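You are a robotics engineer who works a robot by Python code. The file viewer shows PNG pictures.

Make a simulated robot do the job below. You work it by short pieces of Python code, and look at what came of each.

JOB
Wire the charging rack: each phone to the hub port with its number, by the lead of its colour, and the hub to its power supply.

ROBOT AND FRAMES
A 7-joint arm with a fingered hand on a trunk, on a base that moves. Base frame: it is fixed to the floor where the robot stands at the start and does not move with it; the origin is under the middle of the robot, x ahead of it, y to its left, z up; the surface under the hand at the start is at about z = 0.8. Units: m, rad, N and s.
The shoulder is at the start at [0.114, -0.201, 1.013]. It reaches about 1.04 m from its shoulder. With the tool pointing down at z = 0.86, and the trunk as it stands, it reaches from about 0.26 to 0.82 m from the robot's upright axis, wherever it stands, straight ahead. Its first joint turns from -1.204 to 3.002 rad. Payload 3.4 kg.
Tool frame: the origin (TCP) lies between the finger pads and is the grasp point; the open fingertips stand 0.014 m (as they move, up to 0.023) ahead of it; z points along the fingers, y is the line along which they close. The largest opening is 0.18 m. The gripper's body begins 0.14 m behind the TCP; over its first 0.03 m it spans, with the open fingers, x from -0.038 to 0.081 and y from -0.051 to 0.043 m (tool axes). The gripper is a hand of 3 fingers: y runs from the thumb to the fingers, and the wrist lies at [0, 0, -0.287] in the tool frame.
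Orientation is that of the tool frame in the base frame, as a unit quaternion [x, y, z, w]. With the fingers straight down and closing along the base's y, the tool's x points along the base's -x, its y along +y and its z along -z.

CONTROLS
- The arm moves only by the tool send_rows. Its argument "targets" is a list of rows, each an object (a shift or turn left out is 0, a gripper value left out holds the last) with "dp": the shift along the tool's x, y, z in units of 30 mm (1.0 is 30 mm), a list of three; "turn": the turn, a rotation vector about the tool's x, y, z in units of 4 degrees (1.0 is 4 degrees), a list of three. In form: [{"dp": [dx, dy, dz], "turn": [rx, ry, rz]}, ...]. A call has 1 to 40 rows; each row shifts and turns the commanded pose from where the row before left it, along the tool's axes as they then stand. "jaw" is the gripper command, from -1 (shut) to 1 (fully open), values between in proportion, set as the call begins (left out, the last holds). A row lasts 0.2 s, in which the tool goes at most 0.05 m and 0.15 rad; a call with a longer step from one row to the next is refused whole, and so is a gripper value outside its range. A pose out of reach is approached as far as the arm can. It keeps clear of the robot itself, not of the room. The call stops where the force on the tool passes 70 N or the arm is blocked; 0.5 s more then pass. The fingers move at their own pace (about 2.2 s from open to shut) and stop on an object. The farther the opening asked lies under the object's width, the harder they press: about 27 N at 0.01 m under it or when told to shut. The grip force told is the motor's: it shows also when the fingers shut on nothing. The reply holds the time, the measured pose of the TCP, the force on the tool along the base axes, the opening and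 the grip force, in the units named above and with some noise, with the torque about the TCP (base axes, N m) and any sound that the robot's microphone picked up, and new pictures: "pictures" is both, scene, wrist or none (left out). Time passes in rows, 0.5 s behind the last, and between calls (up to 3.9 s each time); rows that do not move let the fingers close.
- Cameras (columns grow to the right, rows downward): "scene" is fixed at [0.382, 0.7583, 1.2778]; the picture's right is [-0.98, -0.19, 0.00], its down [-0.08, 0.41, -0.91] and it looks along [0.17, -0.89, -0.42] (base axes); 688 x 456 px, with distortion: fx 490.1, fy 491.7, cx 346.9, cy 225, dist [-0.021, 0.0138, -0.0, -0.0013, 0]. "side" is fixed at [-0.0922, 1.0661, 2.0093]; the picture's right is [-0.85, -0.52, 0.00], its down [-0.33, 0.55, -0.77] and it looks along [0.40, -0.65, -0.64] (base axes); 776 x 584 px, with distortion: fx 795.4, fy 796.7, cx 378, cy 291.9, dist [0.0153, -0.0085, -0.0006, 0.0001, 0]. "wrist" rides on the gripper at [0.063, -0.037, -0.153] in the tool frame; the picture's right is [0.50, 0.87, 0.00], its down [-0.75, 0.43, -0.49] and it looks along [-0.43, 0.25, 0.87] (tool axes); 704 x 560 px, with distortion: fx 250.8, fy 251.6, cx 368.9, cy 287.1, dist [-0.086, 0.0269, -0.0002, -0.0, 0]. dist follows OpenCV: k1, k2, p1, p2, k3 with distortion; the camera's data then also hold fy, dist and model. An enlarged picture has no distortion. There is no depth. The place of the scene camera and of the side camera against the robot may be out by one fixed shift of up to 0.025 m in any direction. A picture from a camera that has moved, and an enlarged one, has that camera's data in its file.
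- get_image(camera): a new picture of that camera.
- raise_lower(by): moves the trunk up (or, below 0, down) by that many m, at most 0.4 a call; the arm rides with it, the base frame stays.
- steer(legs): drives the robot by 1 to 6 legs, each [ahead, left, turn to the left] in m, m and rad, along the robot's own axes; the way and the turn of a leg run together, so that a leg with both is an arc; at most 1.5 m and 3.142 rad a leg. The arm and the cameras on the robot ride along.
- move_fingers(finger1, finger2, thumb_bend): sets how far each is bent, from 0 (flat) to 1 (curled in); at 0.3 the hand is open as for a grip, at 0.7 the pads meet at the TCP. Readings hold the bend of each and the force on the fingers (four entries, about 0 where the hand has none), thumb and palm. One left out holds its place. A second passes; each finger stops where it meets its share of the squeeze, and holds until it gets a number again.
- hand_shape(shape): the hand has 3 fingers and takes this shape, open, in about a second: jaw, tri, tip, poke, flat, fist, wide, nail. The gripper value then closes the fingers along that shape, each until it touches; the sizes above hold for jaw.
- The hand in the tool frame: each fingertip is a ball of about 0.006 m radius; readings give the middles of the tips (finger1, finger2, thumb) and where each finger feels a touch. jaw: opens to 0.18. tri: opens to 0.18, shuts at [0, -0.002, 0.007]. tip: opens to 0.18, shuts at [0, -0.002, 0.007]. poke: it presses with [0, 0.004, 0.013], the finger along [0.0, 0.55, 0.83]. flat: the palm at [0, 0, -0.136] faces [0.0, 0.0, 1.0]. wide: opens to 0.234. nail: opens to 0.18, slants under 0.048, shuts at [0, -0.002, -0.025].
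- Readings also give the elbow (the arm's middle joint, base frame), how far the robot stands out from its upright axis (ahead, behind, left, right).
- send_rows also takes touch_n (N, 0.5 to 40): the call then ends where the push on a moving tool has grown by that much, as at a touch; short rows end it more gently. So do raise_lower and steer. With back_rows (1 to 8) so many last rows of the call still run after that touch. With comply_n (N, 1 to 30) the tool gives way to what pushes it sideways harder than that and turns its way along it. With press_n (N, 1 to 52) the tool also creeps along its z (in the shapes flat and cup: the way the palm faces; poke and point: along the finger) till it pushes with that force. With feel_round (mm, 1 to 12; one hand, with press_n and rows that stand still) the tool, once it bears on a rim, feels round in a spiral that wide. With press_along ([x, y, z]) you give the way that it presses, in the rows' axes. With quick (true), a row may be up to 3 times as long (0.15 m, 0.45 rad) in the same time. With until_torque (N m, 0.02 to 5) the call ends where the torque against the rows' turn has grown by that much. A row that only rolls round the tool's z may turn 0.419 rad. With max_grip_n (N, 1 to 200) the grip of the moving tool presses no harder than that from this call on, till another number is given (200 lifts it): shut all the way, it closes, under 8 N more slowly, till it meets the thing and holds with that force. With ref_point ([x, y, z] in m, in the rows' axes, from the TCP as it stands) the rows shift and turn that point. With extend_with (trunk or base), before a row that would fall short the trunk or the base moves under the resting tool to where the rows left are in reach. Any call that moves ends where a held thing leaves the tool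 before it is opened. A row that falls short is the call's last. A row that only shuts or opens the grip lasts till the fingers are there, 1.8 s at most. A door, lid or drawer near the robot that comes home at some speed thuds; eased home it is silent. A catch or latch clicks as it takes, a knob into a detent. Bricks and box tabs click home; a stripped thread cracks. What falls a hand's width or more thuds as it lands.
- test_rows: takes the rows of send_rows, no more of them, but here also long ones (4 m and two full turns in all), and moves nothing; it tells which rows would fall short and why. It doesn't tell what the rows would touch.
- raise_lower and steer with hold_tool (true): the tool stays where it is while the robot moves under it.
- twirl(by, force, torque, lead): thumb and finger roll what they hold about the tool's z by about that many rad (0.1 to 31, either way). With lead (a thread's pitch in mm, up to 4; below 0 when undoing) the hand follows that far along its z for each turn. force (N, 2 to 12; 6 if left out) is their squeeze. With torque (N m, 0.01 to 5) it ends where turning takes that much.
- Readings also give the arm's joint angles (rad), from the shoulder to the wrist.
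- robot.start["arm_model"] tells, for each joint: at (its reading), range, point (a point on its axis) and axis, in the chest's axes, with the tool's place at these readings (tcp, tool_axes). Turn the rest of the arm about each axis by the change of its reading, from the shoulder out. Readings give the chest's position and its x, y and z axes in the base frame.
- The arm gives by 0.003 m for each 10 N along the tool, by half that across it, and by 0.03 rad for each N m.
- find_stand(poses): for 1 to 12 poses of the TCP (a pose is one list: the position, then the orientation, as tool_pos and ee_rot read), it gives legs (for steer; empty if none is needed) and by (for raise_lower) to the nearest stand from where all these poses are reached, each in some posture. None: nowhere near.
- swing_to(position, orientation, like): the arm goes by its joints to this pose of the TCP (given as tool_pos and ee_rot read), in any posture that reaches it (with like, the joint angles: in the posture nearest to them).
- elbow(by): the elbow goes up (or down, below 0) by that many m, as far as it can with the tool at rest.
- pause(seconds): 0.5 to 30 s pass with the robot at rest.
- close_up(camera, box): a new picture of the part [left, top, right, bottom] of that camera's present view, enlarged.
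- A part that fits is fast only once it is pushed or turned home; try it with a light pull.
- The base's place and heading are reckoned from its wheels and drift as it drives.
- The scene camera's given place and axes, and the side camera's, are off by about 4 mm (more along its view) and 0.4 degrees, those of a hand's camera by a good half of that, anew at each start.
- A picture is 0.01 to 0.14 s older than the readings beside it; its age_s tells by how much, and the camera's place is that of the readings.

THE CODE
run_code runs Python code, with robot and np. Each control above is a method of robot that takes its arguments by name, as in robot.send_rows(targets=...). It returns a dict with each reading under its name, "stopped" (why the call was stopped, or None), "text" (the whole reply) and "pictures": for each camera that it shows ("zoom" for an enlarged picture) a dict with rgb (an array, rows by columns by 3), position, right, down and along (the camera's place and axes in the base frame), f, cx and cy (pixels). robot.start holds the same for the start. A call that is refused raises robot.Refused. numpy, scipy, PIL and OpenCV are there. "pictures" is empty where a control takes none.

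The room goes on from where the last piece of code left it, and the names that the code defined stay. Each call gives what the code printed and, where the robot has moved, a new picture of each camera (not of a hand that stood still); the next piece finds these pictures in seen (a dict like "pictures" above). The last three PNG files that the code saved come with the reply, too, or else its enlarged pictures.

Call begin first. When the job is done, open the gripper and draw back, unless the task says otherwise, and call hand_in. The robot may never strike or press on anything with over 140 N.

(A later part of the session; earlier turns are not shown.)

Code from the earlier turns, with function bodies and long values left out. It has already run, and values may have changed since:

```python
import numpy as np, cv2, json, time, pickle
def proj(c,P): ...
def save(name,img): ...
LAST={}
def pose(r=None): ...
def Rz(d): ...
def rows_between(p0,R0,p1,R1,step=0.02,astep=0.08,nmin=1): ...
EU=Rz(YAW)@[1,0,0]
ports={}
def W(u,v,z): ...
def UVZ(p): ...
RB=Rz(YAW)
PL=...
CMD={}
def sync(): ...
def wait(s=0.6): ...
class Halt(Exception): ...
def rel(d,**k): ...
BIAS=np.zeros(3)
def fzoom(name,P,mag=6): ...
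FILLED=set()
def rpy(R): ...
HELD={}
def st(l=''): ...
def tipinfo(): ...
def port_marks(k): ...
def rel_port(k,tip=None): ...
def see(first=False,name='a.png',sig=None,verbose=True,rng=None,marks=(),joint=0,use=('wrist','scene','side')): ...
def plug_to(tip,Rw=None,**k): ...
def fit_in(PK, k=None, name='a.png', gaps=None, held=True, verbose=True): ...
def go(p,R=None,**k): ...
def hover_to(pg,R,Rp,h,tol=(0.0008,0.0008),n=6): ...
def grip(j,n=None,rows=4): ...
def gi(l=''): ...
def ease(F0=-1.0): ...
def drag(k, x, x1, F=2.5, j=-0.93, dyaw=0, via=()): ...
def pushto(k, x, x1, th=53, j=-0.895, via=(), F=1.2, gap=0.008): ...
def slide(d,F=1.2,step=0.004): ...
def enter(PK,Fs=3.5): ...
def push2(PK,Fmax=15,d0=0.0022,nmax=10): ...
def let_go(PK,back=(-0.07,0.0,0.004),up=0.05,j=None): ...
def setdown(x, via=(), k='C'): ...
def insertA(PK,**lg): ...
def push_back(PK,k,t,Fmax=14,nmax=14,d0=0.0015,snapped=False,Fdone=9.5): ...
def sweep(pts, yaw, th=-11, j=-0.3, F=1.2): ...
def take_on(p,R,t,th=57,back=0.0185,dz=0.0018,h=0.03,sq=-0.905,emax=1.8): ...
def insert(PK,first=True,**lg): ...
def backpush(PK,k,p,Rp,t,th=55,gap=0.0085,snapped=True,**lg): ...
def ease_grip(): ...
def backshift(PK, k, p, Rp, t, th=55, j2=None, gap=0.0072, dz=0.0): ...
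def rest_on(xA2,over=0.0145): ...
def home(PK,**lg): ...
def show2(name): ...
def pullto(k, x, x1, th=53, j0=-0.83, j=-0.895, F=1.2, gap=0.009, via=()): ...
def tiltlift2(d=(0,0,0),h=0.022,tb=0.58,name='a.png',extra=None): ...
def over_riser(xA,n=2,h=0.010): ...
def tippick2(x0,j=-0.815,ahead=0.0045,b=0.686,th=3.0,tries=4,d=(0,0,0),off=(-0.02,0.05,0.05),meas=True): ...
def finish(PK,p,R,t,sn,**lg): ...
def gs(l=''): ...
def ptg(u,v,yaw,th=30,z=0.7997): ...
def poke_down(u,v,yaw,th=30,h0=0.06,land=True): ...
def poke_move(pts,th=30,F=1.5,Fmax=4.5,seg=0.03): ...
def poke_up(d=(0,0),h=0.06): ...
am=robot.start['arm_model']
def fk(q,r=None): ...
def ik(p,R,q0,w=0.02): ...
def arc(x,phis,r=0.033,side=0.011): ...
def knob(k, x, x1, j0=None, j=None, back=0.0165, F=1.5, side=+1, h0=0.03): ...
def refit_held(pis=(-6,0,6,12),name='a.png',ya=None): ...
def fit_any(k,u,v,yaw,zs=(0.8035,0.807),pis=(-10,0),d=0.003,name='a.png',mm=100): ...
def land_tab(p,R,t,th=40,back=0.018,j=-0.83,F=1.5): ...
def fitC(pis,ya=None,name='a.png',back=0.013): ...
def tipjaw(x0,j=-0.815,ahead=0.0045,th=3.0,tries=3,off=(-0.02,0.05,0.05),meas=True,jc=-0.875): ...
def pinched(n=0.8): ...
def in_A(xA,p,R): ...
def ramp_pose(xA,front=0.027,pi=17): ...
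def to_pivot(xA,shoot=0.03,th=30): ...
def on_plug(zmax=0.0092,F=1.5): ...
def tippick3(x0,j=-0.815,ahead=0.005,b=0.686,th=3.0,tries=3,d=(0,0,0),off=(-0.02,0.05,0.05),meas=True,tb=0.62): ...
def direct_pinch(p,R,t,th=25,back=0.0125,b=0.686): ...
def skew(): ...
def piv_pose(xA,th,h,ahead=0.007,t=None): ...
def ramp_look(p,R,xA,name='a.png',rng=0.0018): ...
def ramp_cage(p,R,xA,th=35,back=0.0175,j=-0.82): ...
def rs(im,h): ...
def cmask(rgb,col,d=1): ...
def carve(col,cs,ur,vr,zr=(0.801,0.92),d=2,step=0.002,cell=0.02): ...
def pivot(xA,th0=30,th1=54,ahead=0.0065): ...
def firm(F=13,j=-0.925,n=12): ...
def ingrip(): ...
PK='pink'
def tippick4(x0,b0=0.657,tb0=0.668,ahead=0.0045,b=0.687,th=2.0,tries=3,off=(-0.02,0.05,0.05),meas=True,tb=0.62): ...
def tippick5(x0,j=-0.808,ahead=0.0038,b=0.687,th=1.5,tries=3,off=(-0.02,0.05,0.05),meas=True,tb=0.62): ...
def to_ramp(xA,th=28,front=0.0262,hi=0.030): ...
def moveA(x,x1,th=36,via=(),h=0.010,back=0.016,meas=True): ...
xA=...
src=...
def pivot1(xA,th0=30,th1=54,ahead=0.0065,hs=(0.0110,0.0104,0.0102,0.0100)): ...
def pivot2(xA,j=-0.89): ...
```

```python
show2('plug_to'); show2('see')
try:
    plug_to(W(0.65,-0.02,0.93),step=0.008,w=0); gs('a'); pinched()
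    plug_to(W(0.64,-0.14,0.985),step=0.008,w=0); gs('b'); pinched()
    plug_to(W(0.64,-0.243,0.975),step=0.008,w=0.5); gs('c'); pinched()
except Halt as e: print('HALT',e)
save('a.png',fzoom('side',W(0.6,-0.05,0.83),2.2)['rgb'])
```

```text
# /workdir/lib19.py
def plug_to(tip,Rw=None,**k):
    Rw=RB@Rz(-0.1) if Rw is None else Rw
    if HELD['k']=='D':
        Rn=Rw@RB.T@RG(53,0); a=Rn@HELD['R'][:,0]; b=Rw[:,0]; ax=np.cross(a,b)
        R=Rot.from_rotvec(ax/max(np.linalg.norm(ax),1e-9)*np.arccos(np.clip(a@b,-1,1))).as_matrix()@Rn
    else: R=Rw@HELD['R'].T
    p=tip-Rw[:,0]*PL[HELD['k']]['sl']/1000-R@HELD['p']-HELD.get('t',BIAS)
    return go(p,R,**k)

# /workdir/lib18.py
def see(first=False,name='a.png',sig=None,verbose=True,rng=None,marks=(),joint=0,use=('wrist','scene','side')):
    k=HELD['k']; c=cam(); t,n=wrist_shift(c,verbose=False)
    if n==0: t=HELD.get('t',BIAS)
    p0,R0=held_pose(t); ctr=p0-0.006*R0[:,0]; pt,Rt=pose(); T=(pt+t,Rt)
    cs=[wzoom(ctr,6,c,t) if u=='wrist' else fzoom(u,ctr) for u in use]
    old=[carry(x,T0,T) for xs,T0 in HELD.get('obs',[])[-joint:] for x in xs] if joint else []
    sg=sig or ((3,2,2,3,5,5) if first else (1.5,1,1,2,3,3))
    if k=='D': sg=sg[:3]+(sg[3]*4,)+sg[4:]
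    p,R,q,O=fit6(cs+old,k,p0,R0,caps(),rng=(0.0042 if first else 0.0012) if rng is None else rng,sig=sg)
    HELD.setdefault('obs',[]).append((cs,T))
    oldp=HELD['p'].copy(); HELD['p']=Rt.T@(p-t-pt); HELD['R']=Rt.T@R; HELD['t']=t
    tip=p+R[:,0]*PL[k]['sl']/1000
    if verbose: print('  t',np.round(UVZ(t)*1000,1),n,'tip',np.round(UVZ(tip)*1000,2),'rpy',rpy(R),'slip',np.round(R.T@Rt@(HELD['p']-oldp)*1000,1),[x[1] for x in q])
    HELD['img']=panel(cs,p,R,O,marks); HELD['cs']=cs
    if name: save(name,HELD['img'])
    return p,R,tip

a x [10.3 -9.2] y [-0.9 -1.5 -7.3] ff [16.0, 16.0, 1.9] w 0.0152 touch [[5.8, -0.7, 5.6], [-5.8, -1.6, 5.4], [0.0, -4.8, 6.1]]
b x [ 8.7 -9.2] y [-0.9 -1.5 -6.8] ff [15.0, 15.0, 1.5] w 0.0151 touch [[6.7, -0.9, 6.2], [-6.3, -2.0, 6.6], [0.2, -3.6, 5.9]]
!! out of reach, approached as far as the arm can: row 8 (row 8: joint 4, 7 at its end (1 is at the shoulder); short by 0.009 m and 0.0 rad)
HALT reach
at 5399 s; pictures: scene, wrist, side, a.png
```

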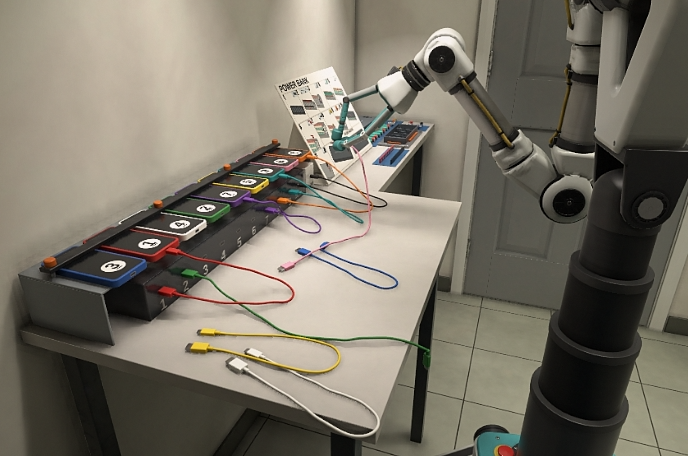

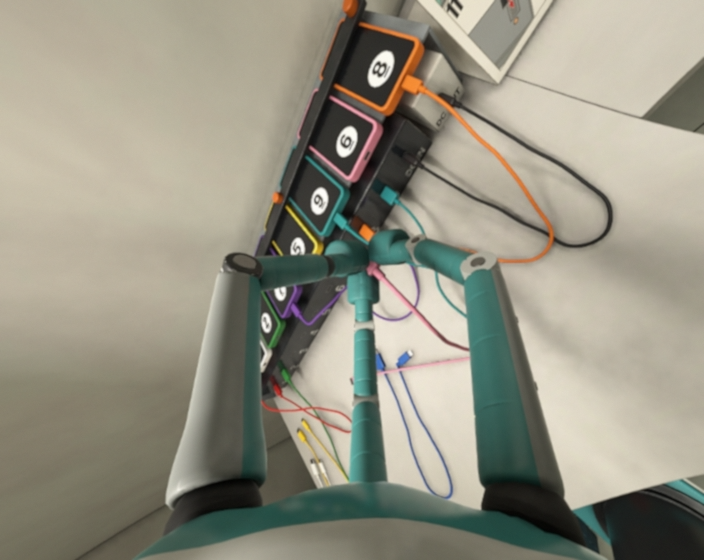

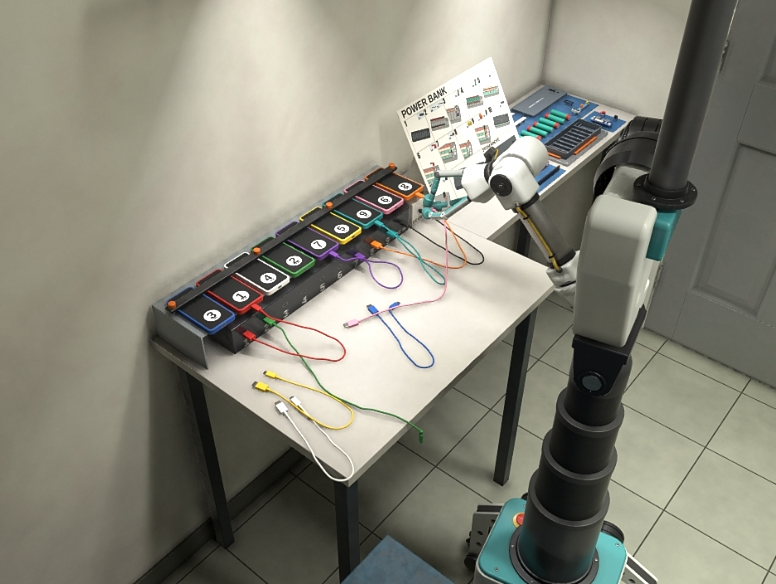

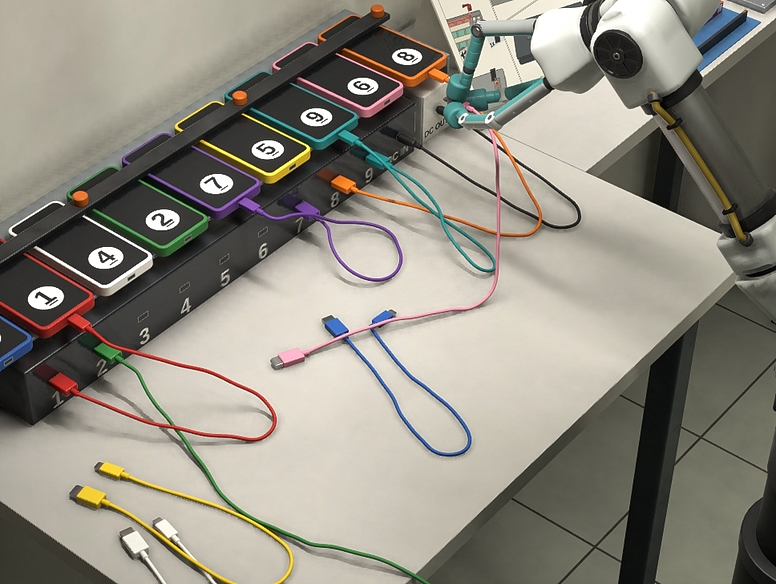

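```python
gs('now'); print([k for k in LAST.keys()])
print(np.round(LAST['joints'],2) if 'joints' in LAST else None, LAST.get('elbow'), UVZ(pose()[0]))
print([ (j['range']) for j in robot.start['arm_model']['joints']] if 'joints' in robot.start['arm_model'] else robot.start['arm_model'].keys())
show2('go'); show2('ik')
```

```text
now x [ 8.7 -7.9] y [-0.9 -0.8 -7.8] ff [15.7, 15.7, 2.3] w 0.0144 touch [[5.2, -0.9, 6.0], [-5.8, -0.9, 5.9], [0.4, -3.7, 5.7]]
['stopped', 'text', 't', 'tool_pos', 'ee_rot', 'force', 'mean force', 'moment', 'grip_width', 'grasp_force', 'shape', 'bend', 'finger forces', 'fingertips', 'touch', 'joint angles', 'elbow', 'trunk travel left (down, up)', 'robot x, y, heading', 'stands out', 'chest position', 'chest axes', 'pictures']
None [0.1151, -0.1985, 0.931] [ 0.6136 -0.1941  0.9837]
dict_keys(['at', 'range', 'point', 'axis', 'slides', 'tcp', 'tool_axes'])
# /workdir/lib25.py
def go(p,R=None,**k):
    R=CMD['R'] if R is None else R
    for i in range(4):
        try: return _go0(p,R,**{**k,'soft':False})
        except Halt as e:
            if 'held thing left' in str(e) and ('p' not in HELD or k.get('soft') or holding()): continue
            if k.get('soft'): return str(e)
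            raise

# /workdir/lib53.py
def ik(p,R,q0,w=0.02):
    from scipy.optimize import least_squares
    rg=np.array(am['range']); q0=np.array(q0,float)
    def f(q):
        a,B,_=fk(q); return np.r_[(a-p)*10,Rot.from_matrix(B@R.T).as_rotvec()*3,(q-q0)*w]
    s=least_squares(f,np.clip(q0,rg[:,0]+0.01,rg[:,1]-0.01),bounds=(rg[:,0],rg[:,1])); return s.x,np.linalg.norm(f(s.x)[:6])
at 5399 s; pictures: none, as the robot has not moved
```

```python
print(LAST['joint angles'], np.round(am['range'],2).tolist())
def pose_for(tip,Rw=None):
    Rw=RB@Rz(-0.1) if Rw is None else Rw; R=Rw@HELD['R'].T
    return tip-Rw[:,0]*PL[HELD['k']]['sl']/1000-R@HELD['p']-HELD.get('t',BIAS),R
sync()
p1,R1=pose_for(W(0.70,-0.243,0.95)); p2,R2=pose_for(ports[PK]-0.035*EU); p3,R3=pose_for(ports[PK]+0.01*EU)
rows=rows_between(CMD['p'],CMD['R'],p1,R1,0.03,0.1)+rows_between(p1,R1,p2,R2,0.03,0.1)+rows_between(p2,R2,p3,R3,0.03,0.1)
print(robot.test_rows(targets=rows)['text'][:600])
```

```text
[-0.077, 0.042, 0.089, 2.512, -0.017, -1.611, -3.012] [[-1.15, 2.97], [-0.4, 2.57], [-2.57, 2.57], [0.03, 2.51], [-2.86, 2.86], [-2.01, 2.01], [-3.0, 3.0]]
every row is in reach
fingertips at the last pose, as now bent (base frame): [[0.699, -0.359, 0.897], [0.701, -0.342, 0.897], [0.703, -0.351, 0.904]]
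at 5400 s; pictures: scene, wrist, side
```

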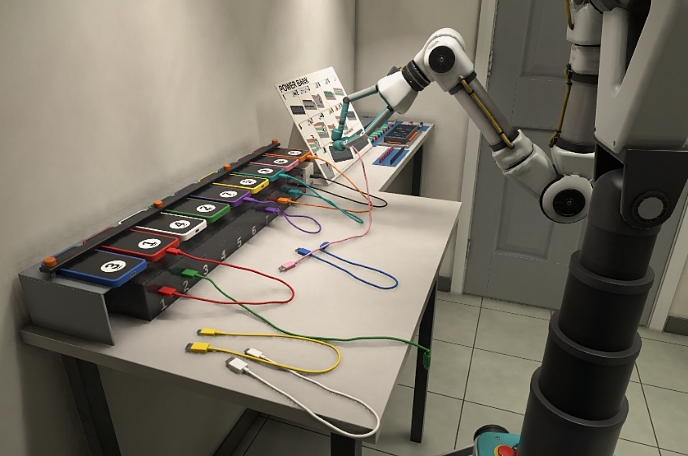

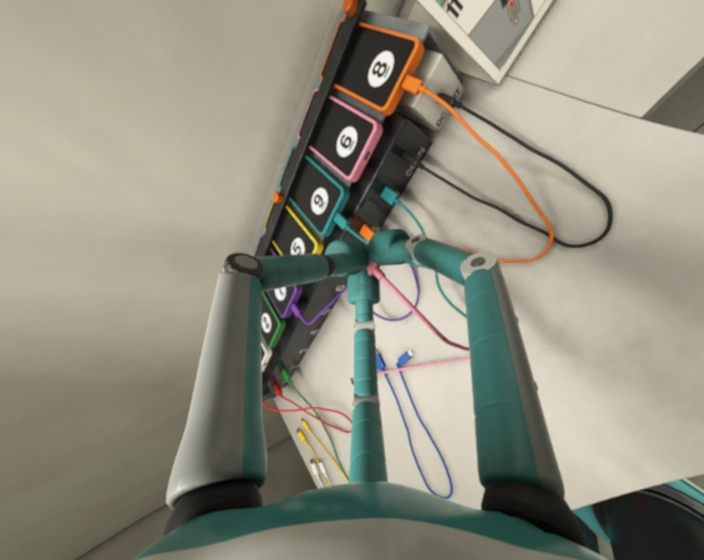

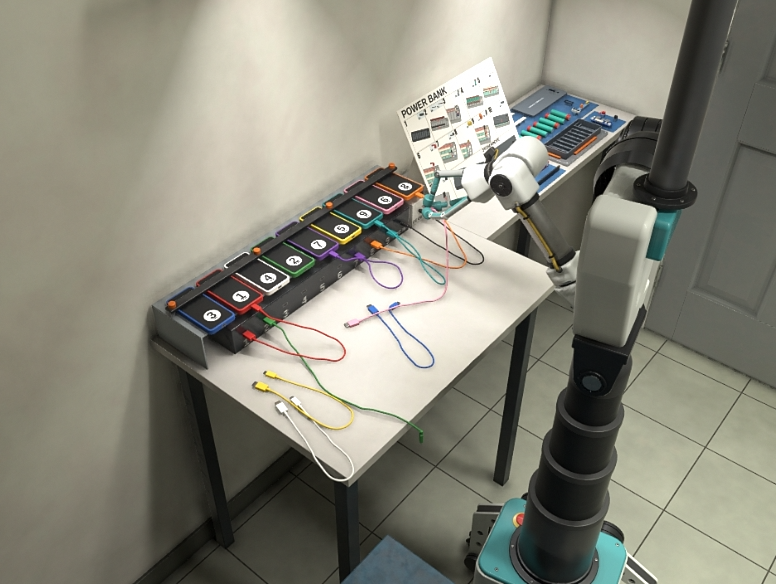

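```python
try:
    plug_to(W(0.70,-0.243,0.95),step=0.008,w=0); gs('a'); pinched()
    plug_to(ports[PK]-0.035*EU,step=0.006); gs('b'); pinched(); print(LAST['joint angles'],LAST['elbow'])
    p,R,tip=see(True,marks=[port_marks(PK)],sig=(2,2,2,4,6,5),rng=0.003); ingrip()
except Halt as e: print('HALT',e)
```

```text
a x [ 8.7 -9.2] y [-0.9 -1.  -7.8] ff [14.3, 14.4, 1.0] w 0.0149 touch [[5.5, -1.3, 6.4], [-5.9, -0.3, 5.9], [-0.6, -4.8, 6.6]]
b x [10.4 -7.7] y [-2.1 -2.4 -7.8] ff [14.7, 14.5, 2.6] w 0.0146 touch [[6.7, -1.1, 6.1], [-6.4, -2.1, 6.5], [0.2, -3.3, 5.4]]
[-0.164, 0.531, -0.033, 2.18, 0.164, -1.18, -2.592] [0.0983, -0.3788, 0.9853]
  t [0.4 1.4 1.2] 1 tip [ 722.66 -241.12  894.28] rpy [ 3.   1.3 -0.1] slip [ 1.6 -0.1 -1.4] [0.52, 0.53, 0.52]
  grip [-16.9   0.7   3.1] 48.2
at 5406 s; pictures: scene, wrist, side, a.png
```

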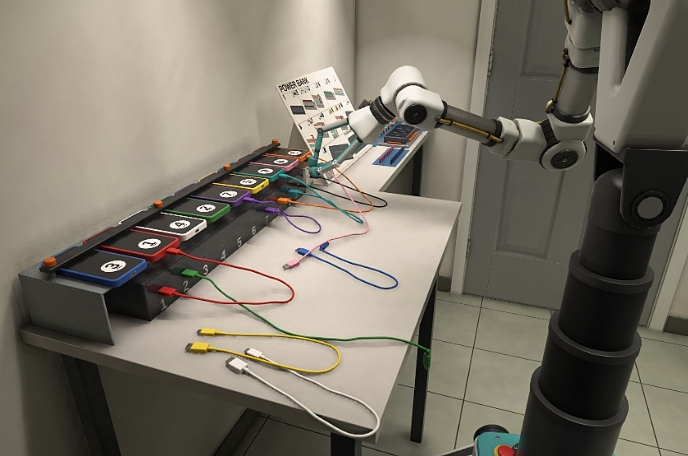

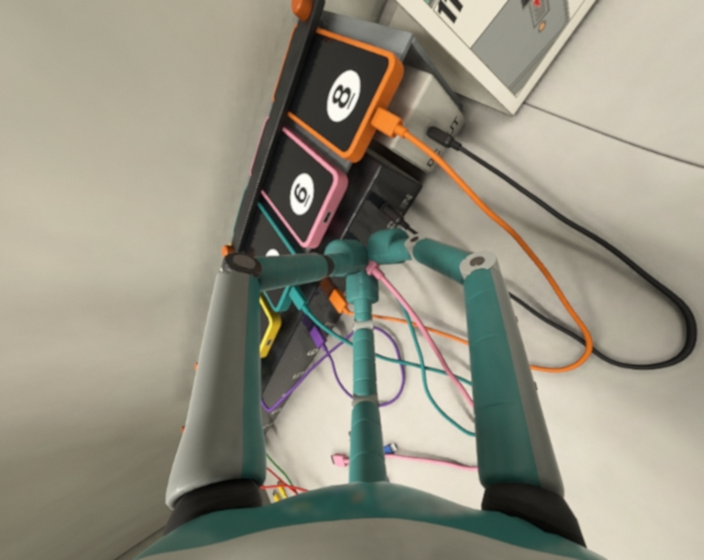

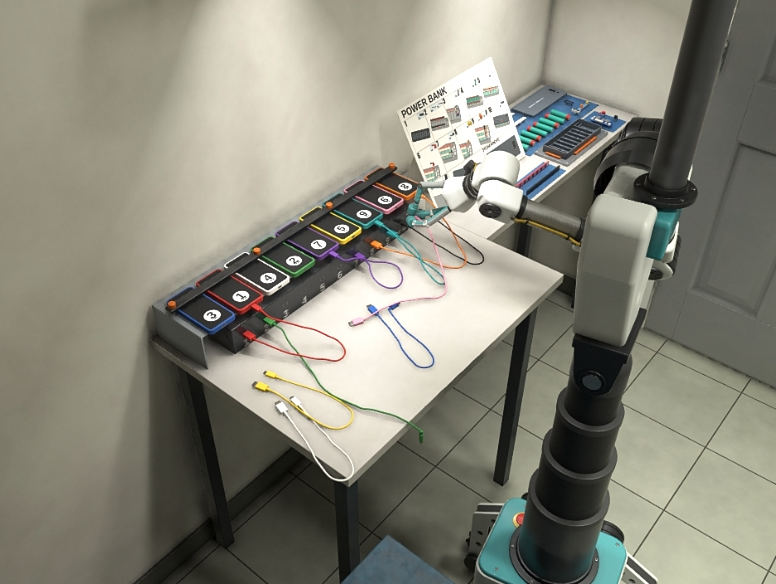

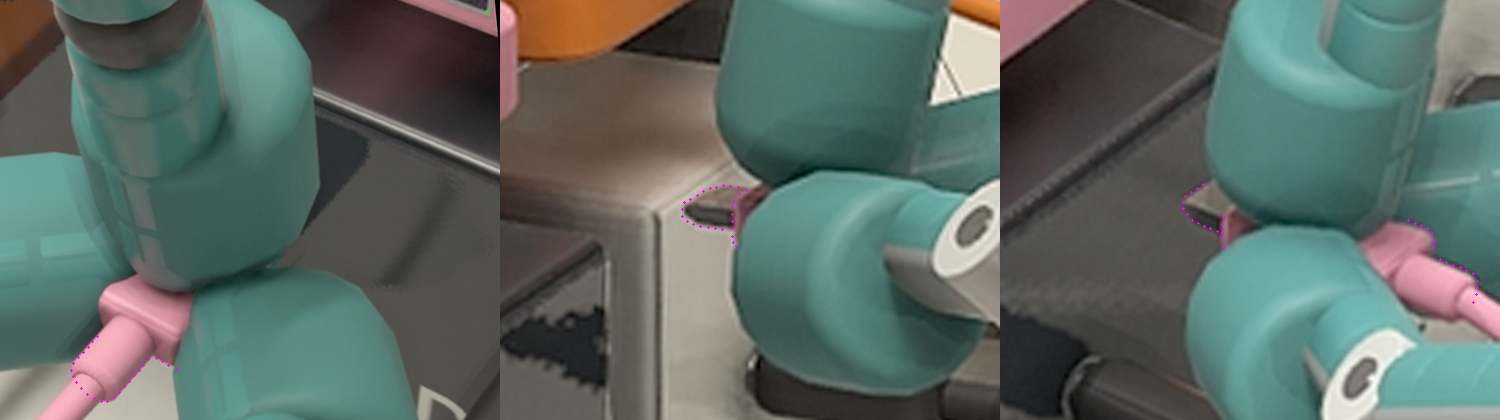

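```python
try:
    p,R,t=enter(PK,Fs=3.0); ingrip(); gs('in'); print(np.round(rel_port(PK,p),2),rpy(R))
except Halt as e: print('HALT',e)
```

```text
t [ 1.2 -1.2  0.6] 2 tip [ 744.17 -242.36  895.12] rpy [ 0.8 -0.8  0.9] slip [-3.3  1.9  1.3] [0.5, 0.26, 0.48]
  approach [-5.32  0.13 -1.15] tries 3
  t [-0.2  0.8  0.9] 1 tip [ 754.33 -241.    896.35] rpy [ 0.3 -0.1 -0.8] slip [ 3.  -0.1 -0.2] [0.52, 0.34, 0.47]
  before [-3.78  1.8  -0.95]
  approach [-4.58 -0.84 -0.17] tries 4
  creep [(-2.1, 1.1, 0.4, -0.3), (-1.2, 0.5, -0.5, -0.0), (-0.3, 1.7, -0.3, -0.2), (1.5, -0.8, -0.5, -1.4), (1.8, -0.7, -0.7, -1.9), (2.7, -0.1, 1.0, -3.0), (2.7, -1.0, 0.3, -4.5)]
  crept p [ 732.  -245.3  902. ] F [-4.5  1.3  0.2] b [0.69, 0.7, 0.66] ff [15.0, 15.9, 0.7] touch [[6.5, 0.4, 5.9], [-5.7, -0.5, 5.8], [0.1, -4.4, 6.7]]
  in pink front [-5.81 -0.32 -0.78] rpy [ 0.2 -5.   1.9] [0.48, 0.29, 0.52] t [0.9 1.2 0.8]
  grip [-13.3  -0.6   4.5] 41.9
in x [ 9.3 -9.2] y [ 0.9  0.3 -8.1] ff [15.0, 15.9, 0.7] w 0.0151 touch [[6.5, 0.4, 5.9], [-5.7, -0.5, 5.8], [0.1, -4.4, 6.7]]
[-5.81 -0.32 -0.78] [ 0.2 -5.   1.9]
at 5427 s; pictures: scene, wrist, side, a.png
```

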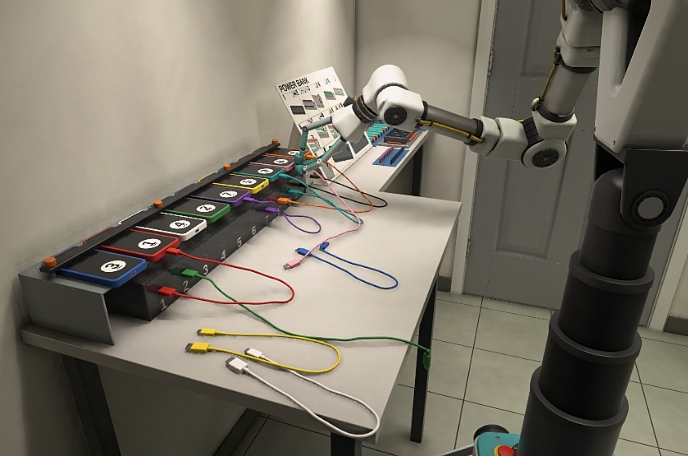

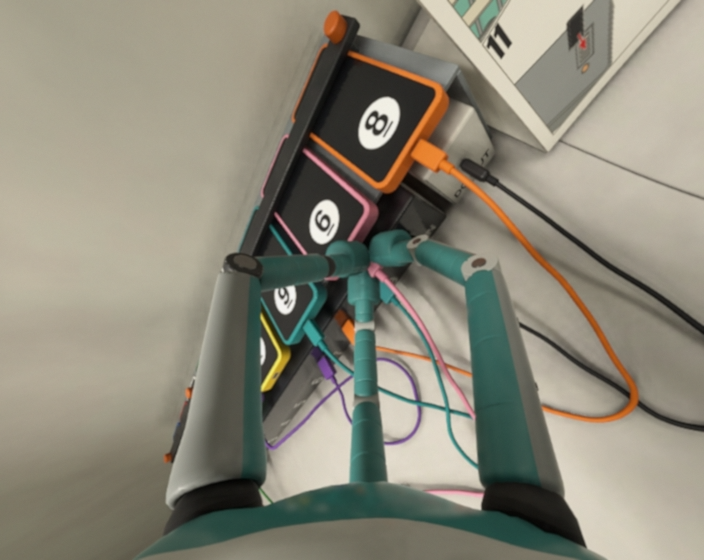

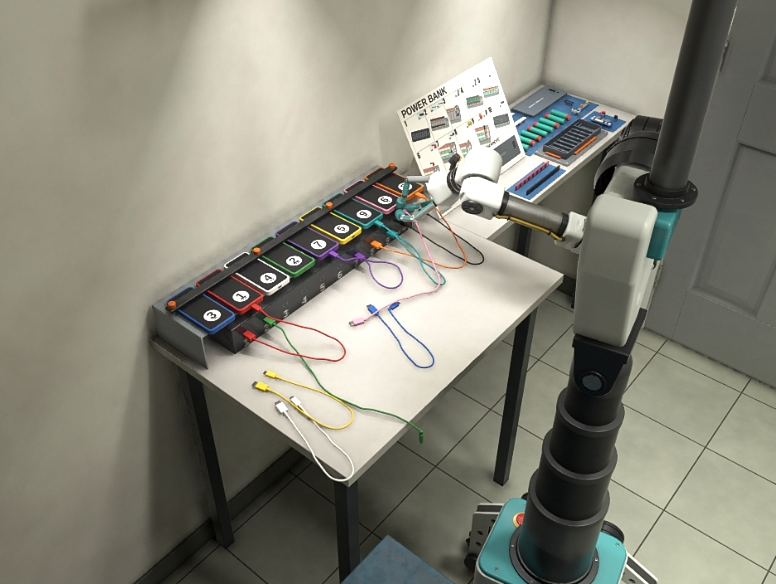

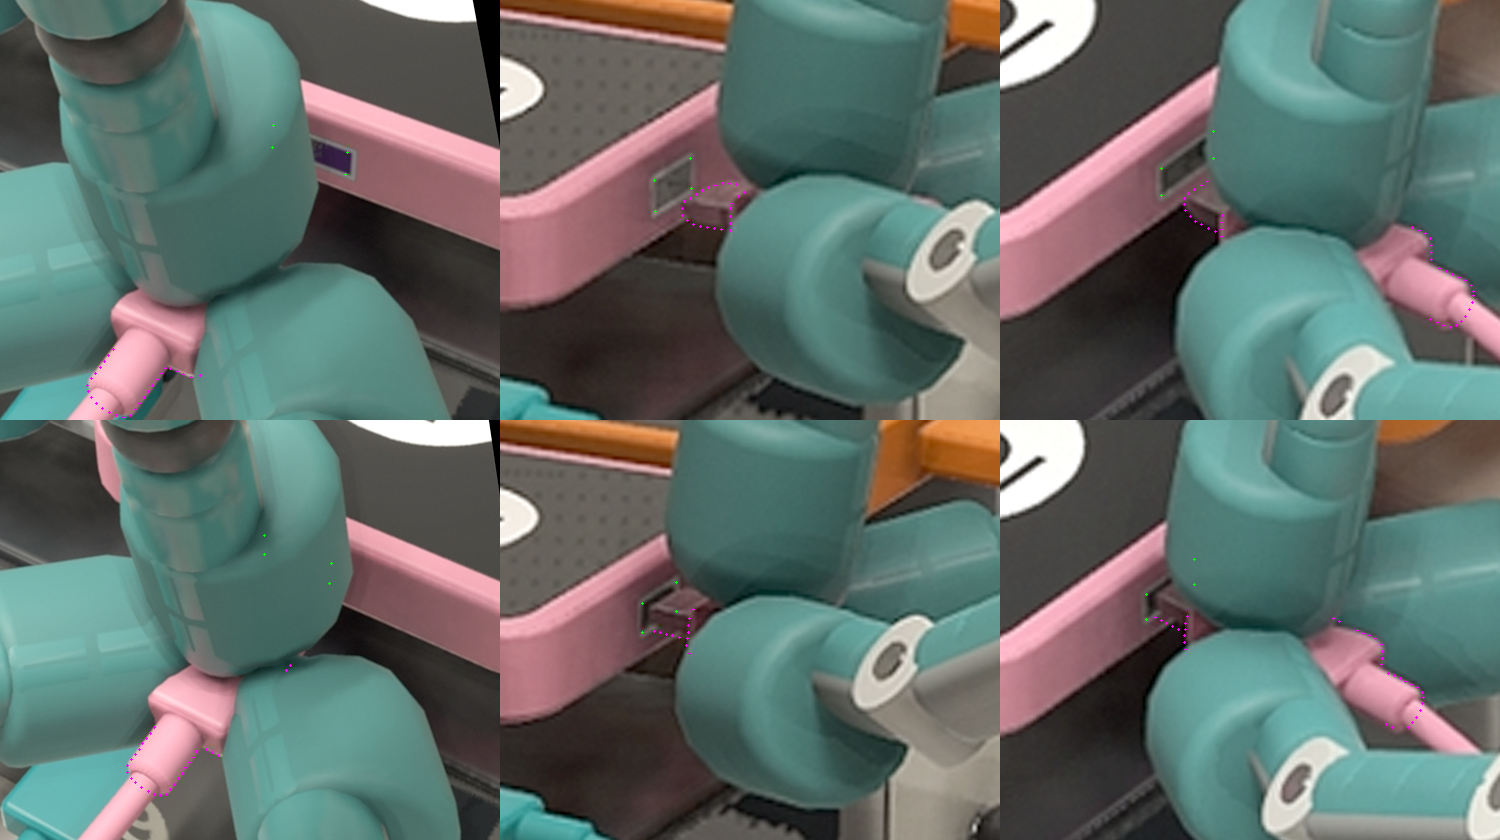

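```python
def portview(PK,name='a.png',mm=24,size=560):
    out=[]
    for c in [fzoom('scene',ports[PK]-0.004*EU),fzoom('side',ports[PK]-0.004*EU)]:
        px=proj(c,ports[PK]-0.003*EU); px=np.ravel(px)[:2]; d=np.linalg.norm(ports[PK]-np.array(c['position'])); h=int(mm/1000/d*c['f']/2)
        x,y=int(px[0]),int(px[1]); im=c['rgb'][max(y-h,0):y+h,max(x-h,0):x+h]
        out.append(cv2.resize(im,(size,size),interpolation=cv2.INTER_CUBIC))
    img=np.hstack(out)
    if name: save(name,img)
    return img
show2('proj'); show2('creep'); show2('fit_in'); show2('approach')
_=portview(PK)
```

```text
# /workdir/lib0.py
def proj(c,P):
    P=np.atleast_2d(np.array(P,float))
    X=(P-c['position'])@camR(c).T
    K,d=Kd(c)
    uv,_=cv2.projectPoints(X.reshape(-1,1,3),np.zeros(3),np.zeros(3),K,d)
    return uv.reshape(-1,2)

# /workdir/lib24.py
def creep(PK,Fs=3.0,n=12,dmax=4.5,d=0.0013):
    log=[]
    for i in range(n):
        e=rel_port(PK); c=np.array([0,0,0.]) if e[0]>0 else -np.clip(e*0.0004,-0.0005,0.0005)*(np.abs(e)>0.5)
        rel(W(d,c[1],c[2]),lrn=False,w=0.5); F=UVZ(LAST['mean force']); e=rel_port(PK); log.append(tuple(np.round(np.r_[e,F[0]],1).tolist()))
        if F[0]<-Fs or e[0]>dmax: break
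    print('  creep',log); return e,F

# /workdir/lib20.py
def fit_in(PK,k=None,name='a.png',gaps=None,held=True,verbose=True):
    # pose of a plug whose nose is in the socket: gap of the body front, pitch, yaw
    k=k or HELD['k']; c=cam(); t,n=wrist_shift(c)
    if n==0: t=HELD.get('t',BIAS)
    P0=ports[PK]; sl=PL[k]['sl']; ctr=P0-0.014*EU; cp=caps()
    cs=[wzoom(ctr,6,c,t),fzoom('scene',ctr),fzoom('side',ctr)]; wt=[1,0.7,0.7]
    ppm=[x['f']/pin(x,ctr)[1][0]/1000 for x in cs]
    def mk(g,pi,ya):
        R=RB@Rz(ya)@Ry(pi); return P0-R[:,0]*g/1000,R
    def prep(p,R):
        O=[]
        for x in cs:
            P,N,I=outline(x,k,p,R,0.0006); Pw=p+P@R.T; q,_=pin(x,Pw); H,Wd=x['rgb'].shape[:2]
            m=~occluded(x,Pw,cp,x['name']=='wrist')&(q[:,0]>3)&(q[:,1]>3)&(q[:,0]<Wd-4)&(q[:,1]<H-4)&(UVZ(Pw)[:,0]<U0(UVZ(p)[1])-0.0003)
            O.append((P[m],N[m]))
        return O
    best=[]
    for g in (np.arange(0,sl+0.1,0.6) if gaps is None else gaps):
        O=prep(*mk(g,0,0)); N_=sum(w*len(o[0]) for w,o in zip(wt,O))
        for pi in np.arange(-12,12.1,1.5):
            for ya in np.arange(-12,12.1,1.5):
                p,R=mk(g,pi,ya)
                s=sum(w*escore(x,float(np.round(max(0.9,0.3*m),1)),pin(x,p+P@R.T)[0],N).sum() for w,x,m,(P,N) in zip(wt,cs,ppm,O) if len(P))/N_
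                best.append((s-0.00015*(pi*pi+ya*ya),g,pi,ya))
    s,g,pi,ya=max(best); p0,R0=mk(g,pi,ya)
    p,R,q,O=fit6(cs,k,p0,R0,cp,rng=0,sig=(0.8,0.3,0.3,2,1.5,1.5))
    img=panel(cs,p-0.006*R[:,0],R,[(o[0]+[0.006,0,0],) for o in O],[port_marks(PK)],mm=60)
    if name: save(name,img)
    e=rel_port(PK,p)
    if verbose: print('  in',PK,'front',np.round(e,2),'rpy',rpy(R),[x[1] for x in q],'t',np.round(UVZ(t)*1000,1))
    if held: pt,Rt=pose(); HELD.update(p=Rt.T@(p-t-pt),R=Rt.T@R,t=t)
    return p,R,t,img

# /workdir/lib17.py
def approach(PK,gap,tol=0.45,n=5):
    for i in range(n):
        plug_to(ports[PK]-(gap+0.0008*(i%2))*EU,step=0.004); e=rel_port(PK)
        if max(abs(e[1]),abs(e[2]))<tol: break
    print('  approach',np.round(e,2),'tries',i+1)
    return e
at 5427 s; pictures: a.png
```

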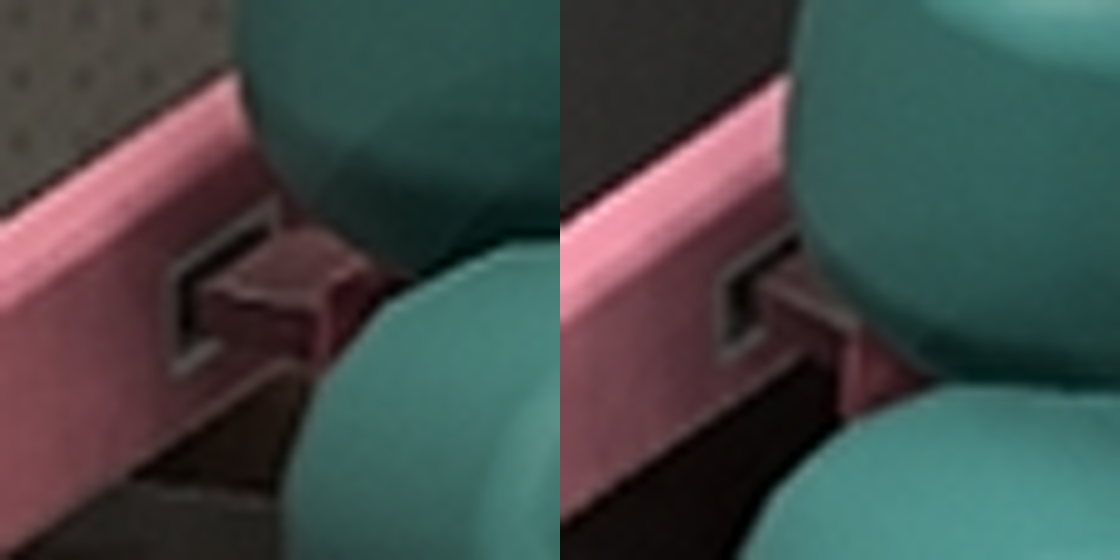

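```python
p0=UVZ(pose()[0]); print(np.round(p0*1000,1), np.round(UVZ(CMD['p'])*1000,1))
rel(W(-0.0008,0.0012,0.0007),lrn=False); st('shift'); im1=portview(PK,None)
rel(W(0.0008,0.0003,0.0),lrn=False); st('in'); im2=portview(PK,None)
save('a.png',np.vstack([im1,im2]))
```

```text
[ 732.  -245.3  902. ] [ 733.3 -245.3  901.6]
shift p [ 731.2 -244.5  902.3] F [-3.   0.3 -0.1] b [0.7, 0.7, 0.66] ff [13.7, 13.4, 2.4] touch [[5.7, -1.6, 6.0], [-6.7, -1.9, 6.4], [0.0, -3.4, 4.1]]
in p [ 732.7 -243.1  902.4] F [-3.1 -1.   0.4] b [0.69, 0.7, 0.66] ff [15.0, 14.1, 2.0] touch [[6.5, 0.4, 6.5], [-6.0, -1.1, 6.4], [-0.4, -1.8, 5.1]]
at 5430 s; pictures: scene, wrist, side, a.png
```

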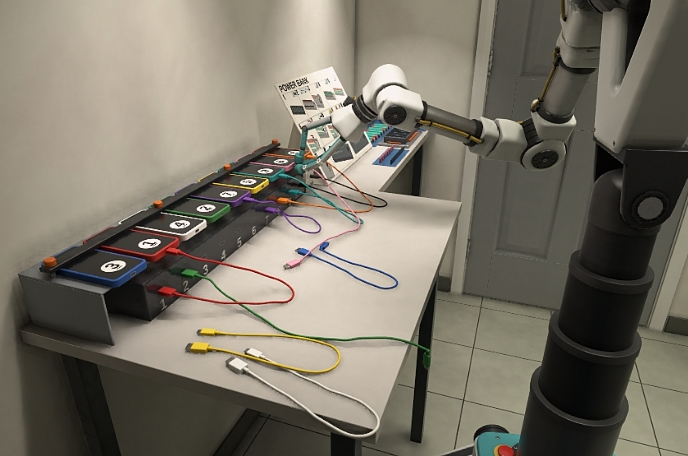

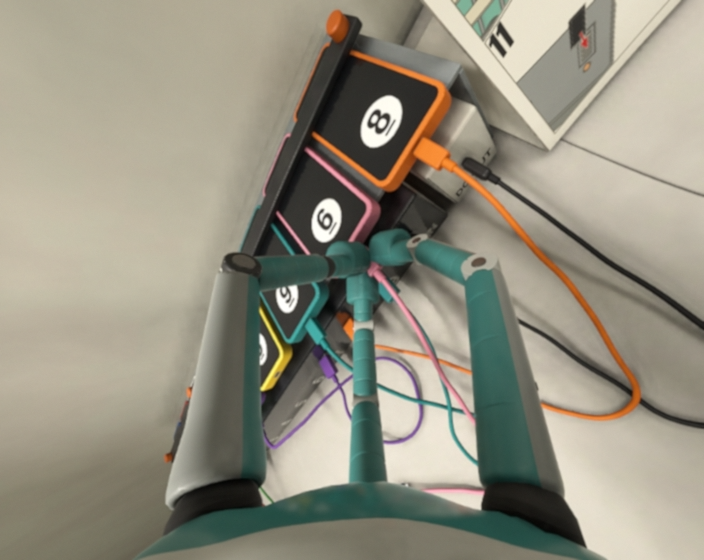

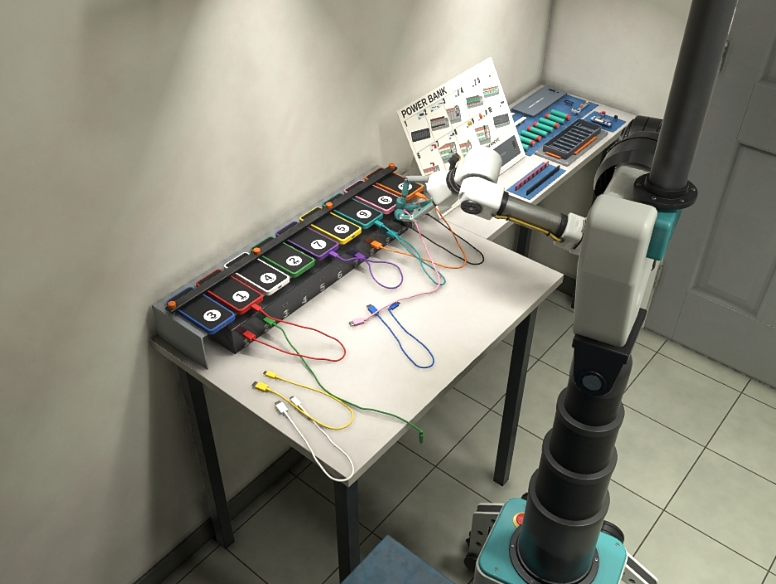

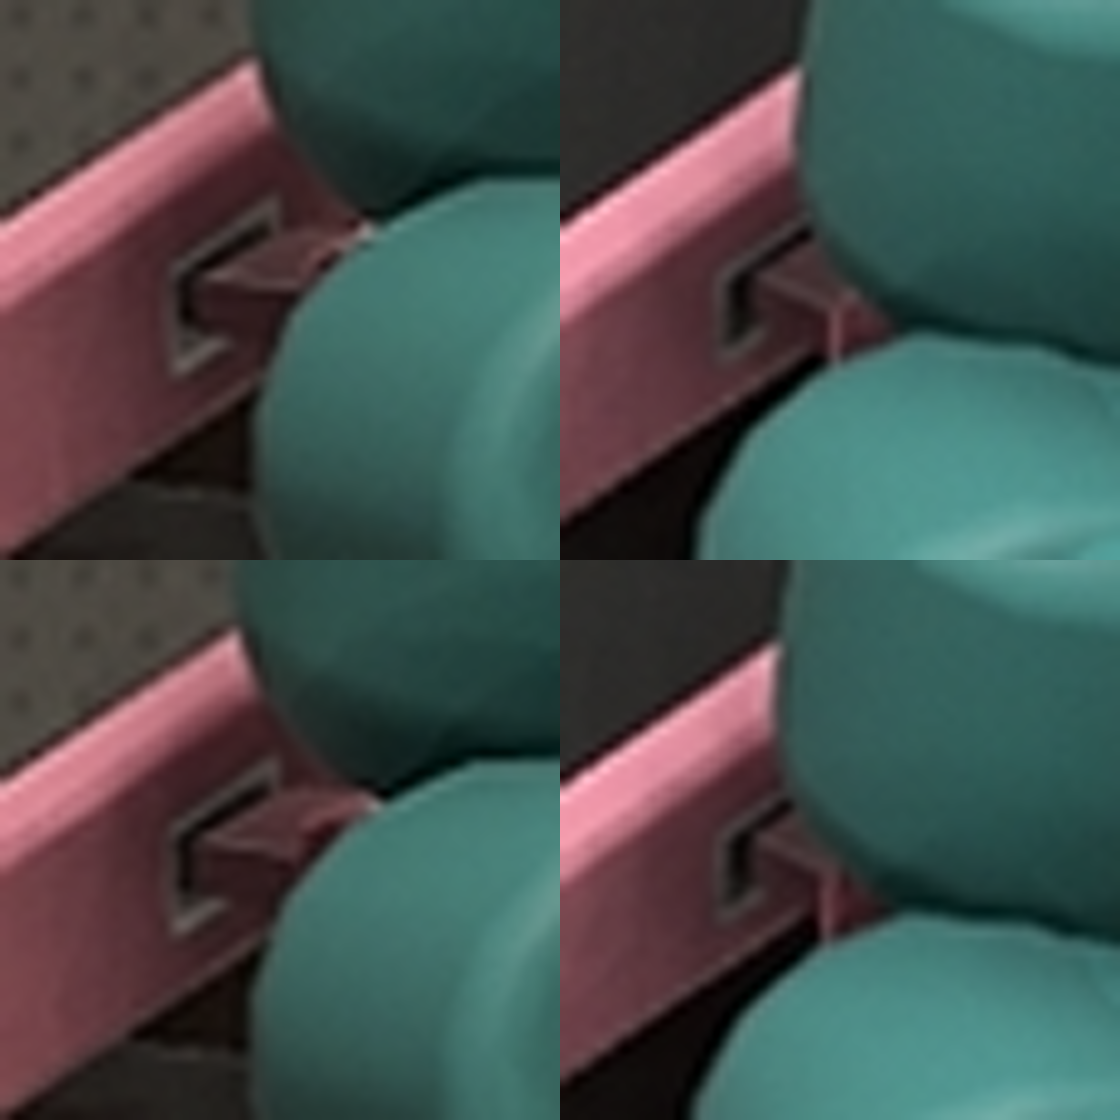

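```python
print(PL['C'])
p,R,t,img=fit_in(PK); ingrip(); gs('in')
```

```text
{'L': 21.8, 'Wd': 11.8, 'T': 6.2, 'sl': 6.7, 'sw': 8.2, 'st': 2.7, 'rr': 2.8, 'rl': 7.8, 'er': 1.2, 'cl': 1.8, 'cw': 0.6, 'ct': 0.5}
  in pink front [-5.65  0.17 -0.23] rpy [ 0.4  0.2 -2.1] [0.5, 0.33, 0.53] t [0.2 0.8 0.8]
  grip [-13.7  -0.2   3.2] 47.4
in x [10.1 -7.7] y [ 0.1 -1.2 -6.6] ff [15.0, 14.1, 2.0] w 0.0155 touch [[6.5, 0.4, 6.5], [-6.0, -1.1, 6.4], [-0.4, -1.8, 5.1]]
at 5430 s; pictures: a.png
```

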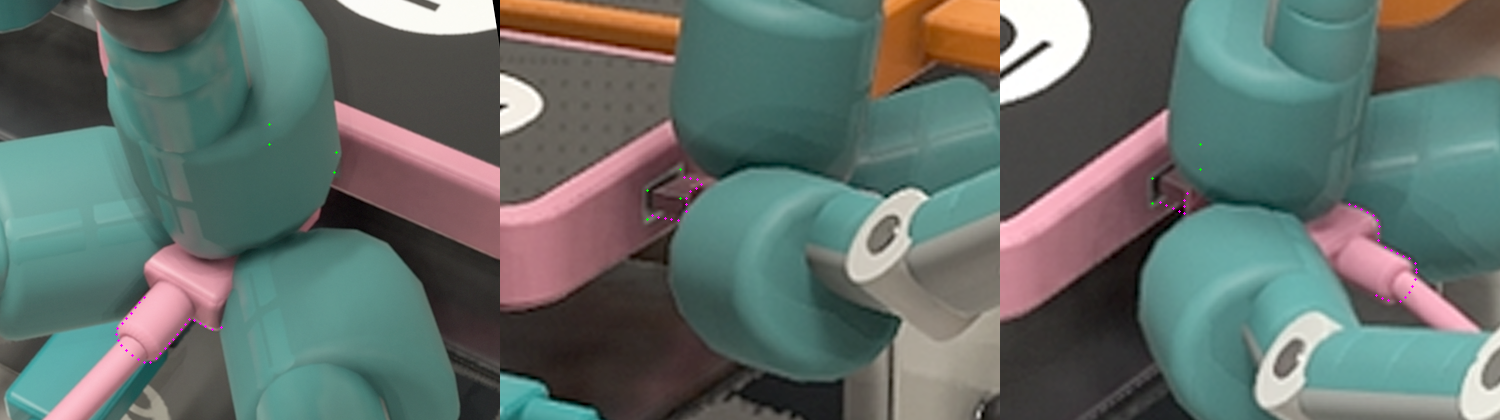

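```python
try:
    sn=push2(PK,Fmax=14); p,R,t,img=fit_in(PK); ingrip(); gs('in')
except Halt as e: print('HALT',e)
```

```text
!! heard: snap
  push [(-4.4, -6.7, 1.3), (-3.4, -7.5, 0.6), (-3.1, -8.6, 4.3), (0.1, -11.0, 1.1), (1.8, -11.8, 3.7), (4.1, -7.8, 0.9)] SNAP
  end p [ 742.7 -243.7  902.6] F [-8.3  0.1  1.6] b [0.69, 0.7, 0.67] ff [16.5, 16.2, 1.0] touch [[7.2, 1.1, 6.0], [-5.2, 1.1, 6.6], [0.5, -0.4, 5.5]]
  in pink front [-0.05  0.04 -0.04] rpy [ 0.5 -6.1 -0.9] [0.5, 0, 0.71] t [0.6 0.5 1.1]
  grip [-8.5 -0.6  4.4] 40.9
in x [10.2 -7.9] y [ 1.4  0.9 -5.2] ff [16.5, 16.2, 1.0] w 0.0154 touch [[7.2, 1.1, 6.0], [-5.2, 1.1, 6.6], [0.5, -0.4, 5.5]]
at 5435 s; pictures: scene, wrist, side, a.png
```

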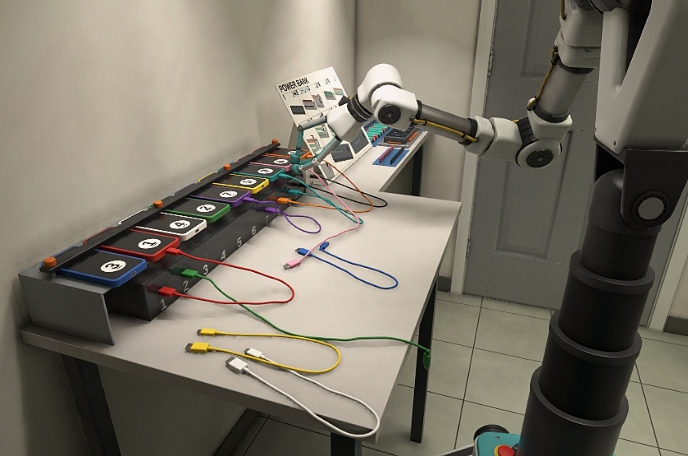

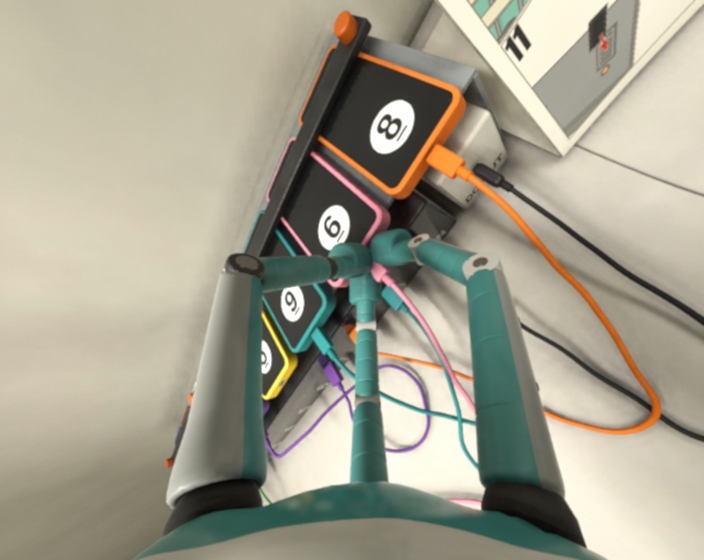

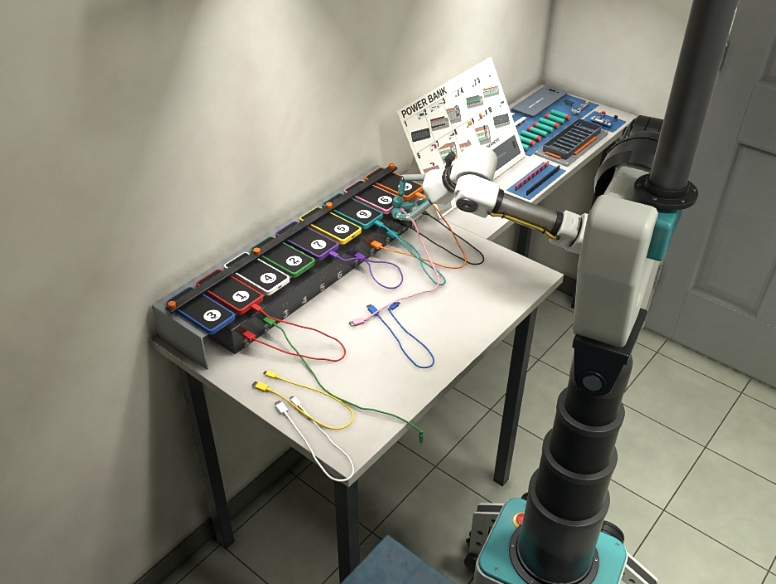

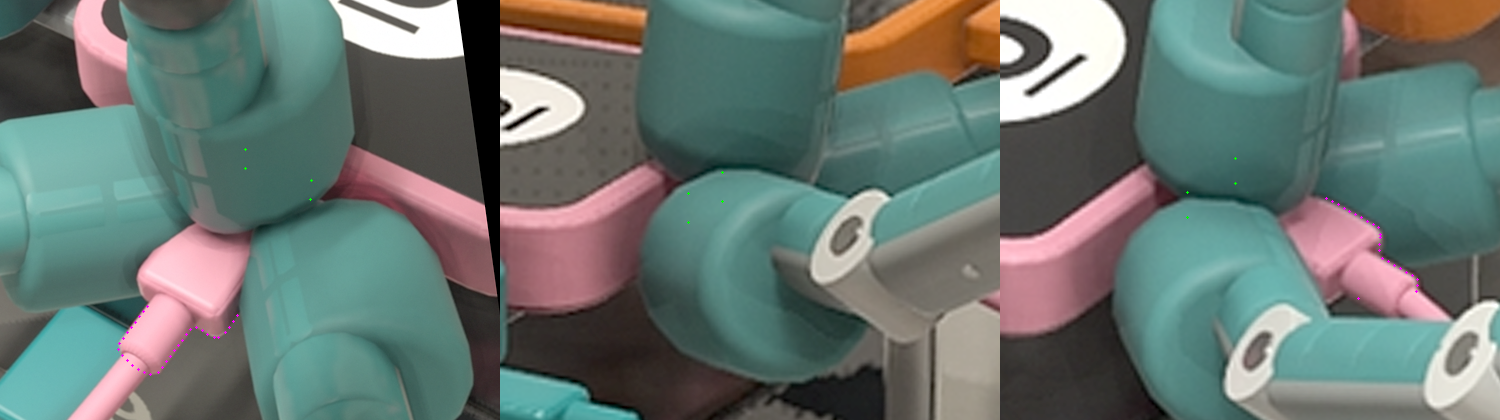

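```python
try:
    p,R,t=let_go(PK,back=(-0.05,0.01,0.02),up=0.03); print(FILLED)
except Halt as e: print('HALT',e)
```

```text
open p [ 741.9 -242.5  903.5] F [-0.8 -0.7  2.6] b [0.69, 0.69, 0.67] ff [0.6, 0.6, 2.7] touch [[5.9, 0.1, 5.6], [-4.7, 0.8, 4.7], [-1.8, -1.7, 6.9]]
  in pink front [-0.48  0.09 -0.09] rpy [-0.8 -3.6 -2.9] [0.63, 0.59, 0.65] t [0.4 0.2 0.5]
  SEATED pink
{'H1', 'H8', 'H2', 'teal', 'DCOUT', 'orange', 'H9', 'pink', 'H7', 'red', 'purple', 'DCIN'}
at 5455 s; pictures: scene, wrist, side, a.png
```

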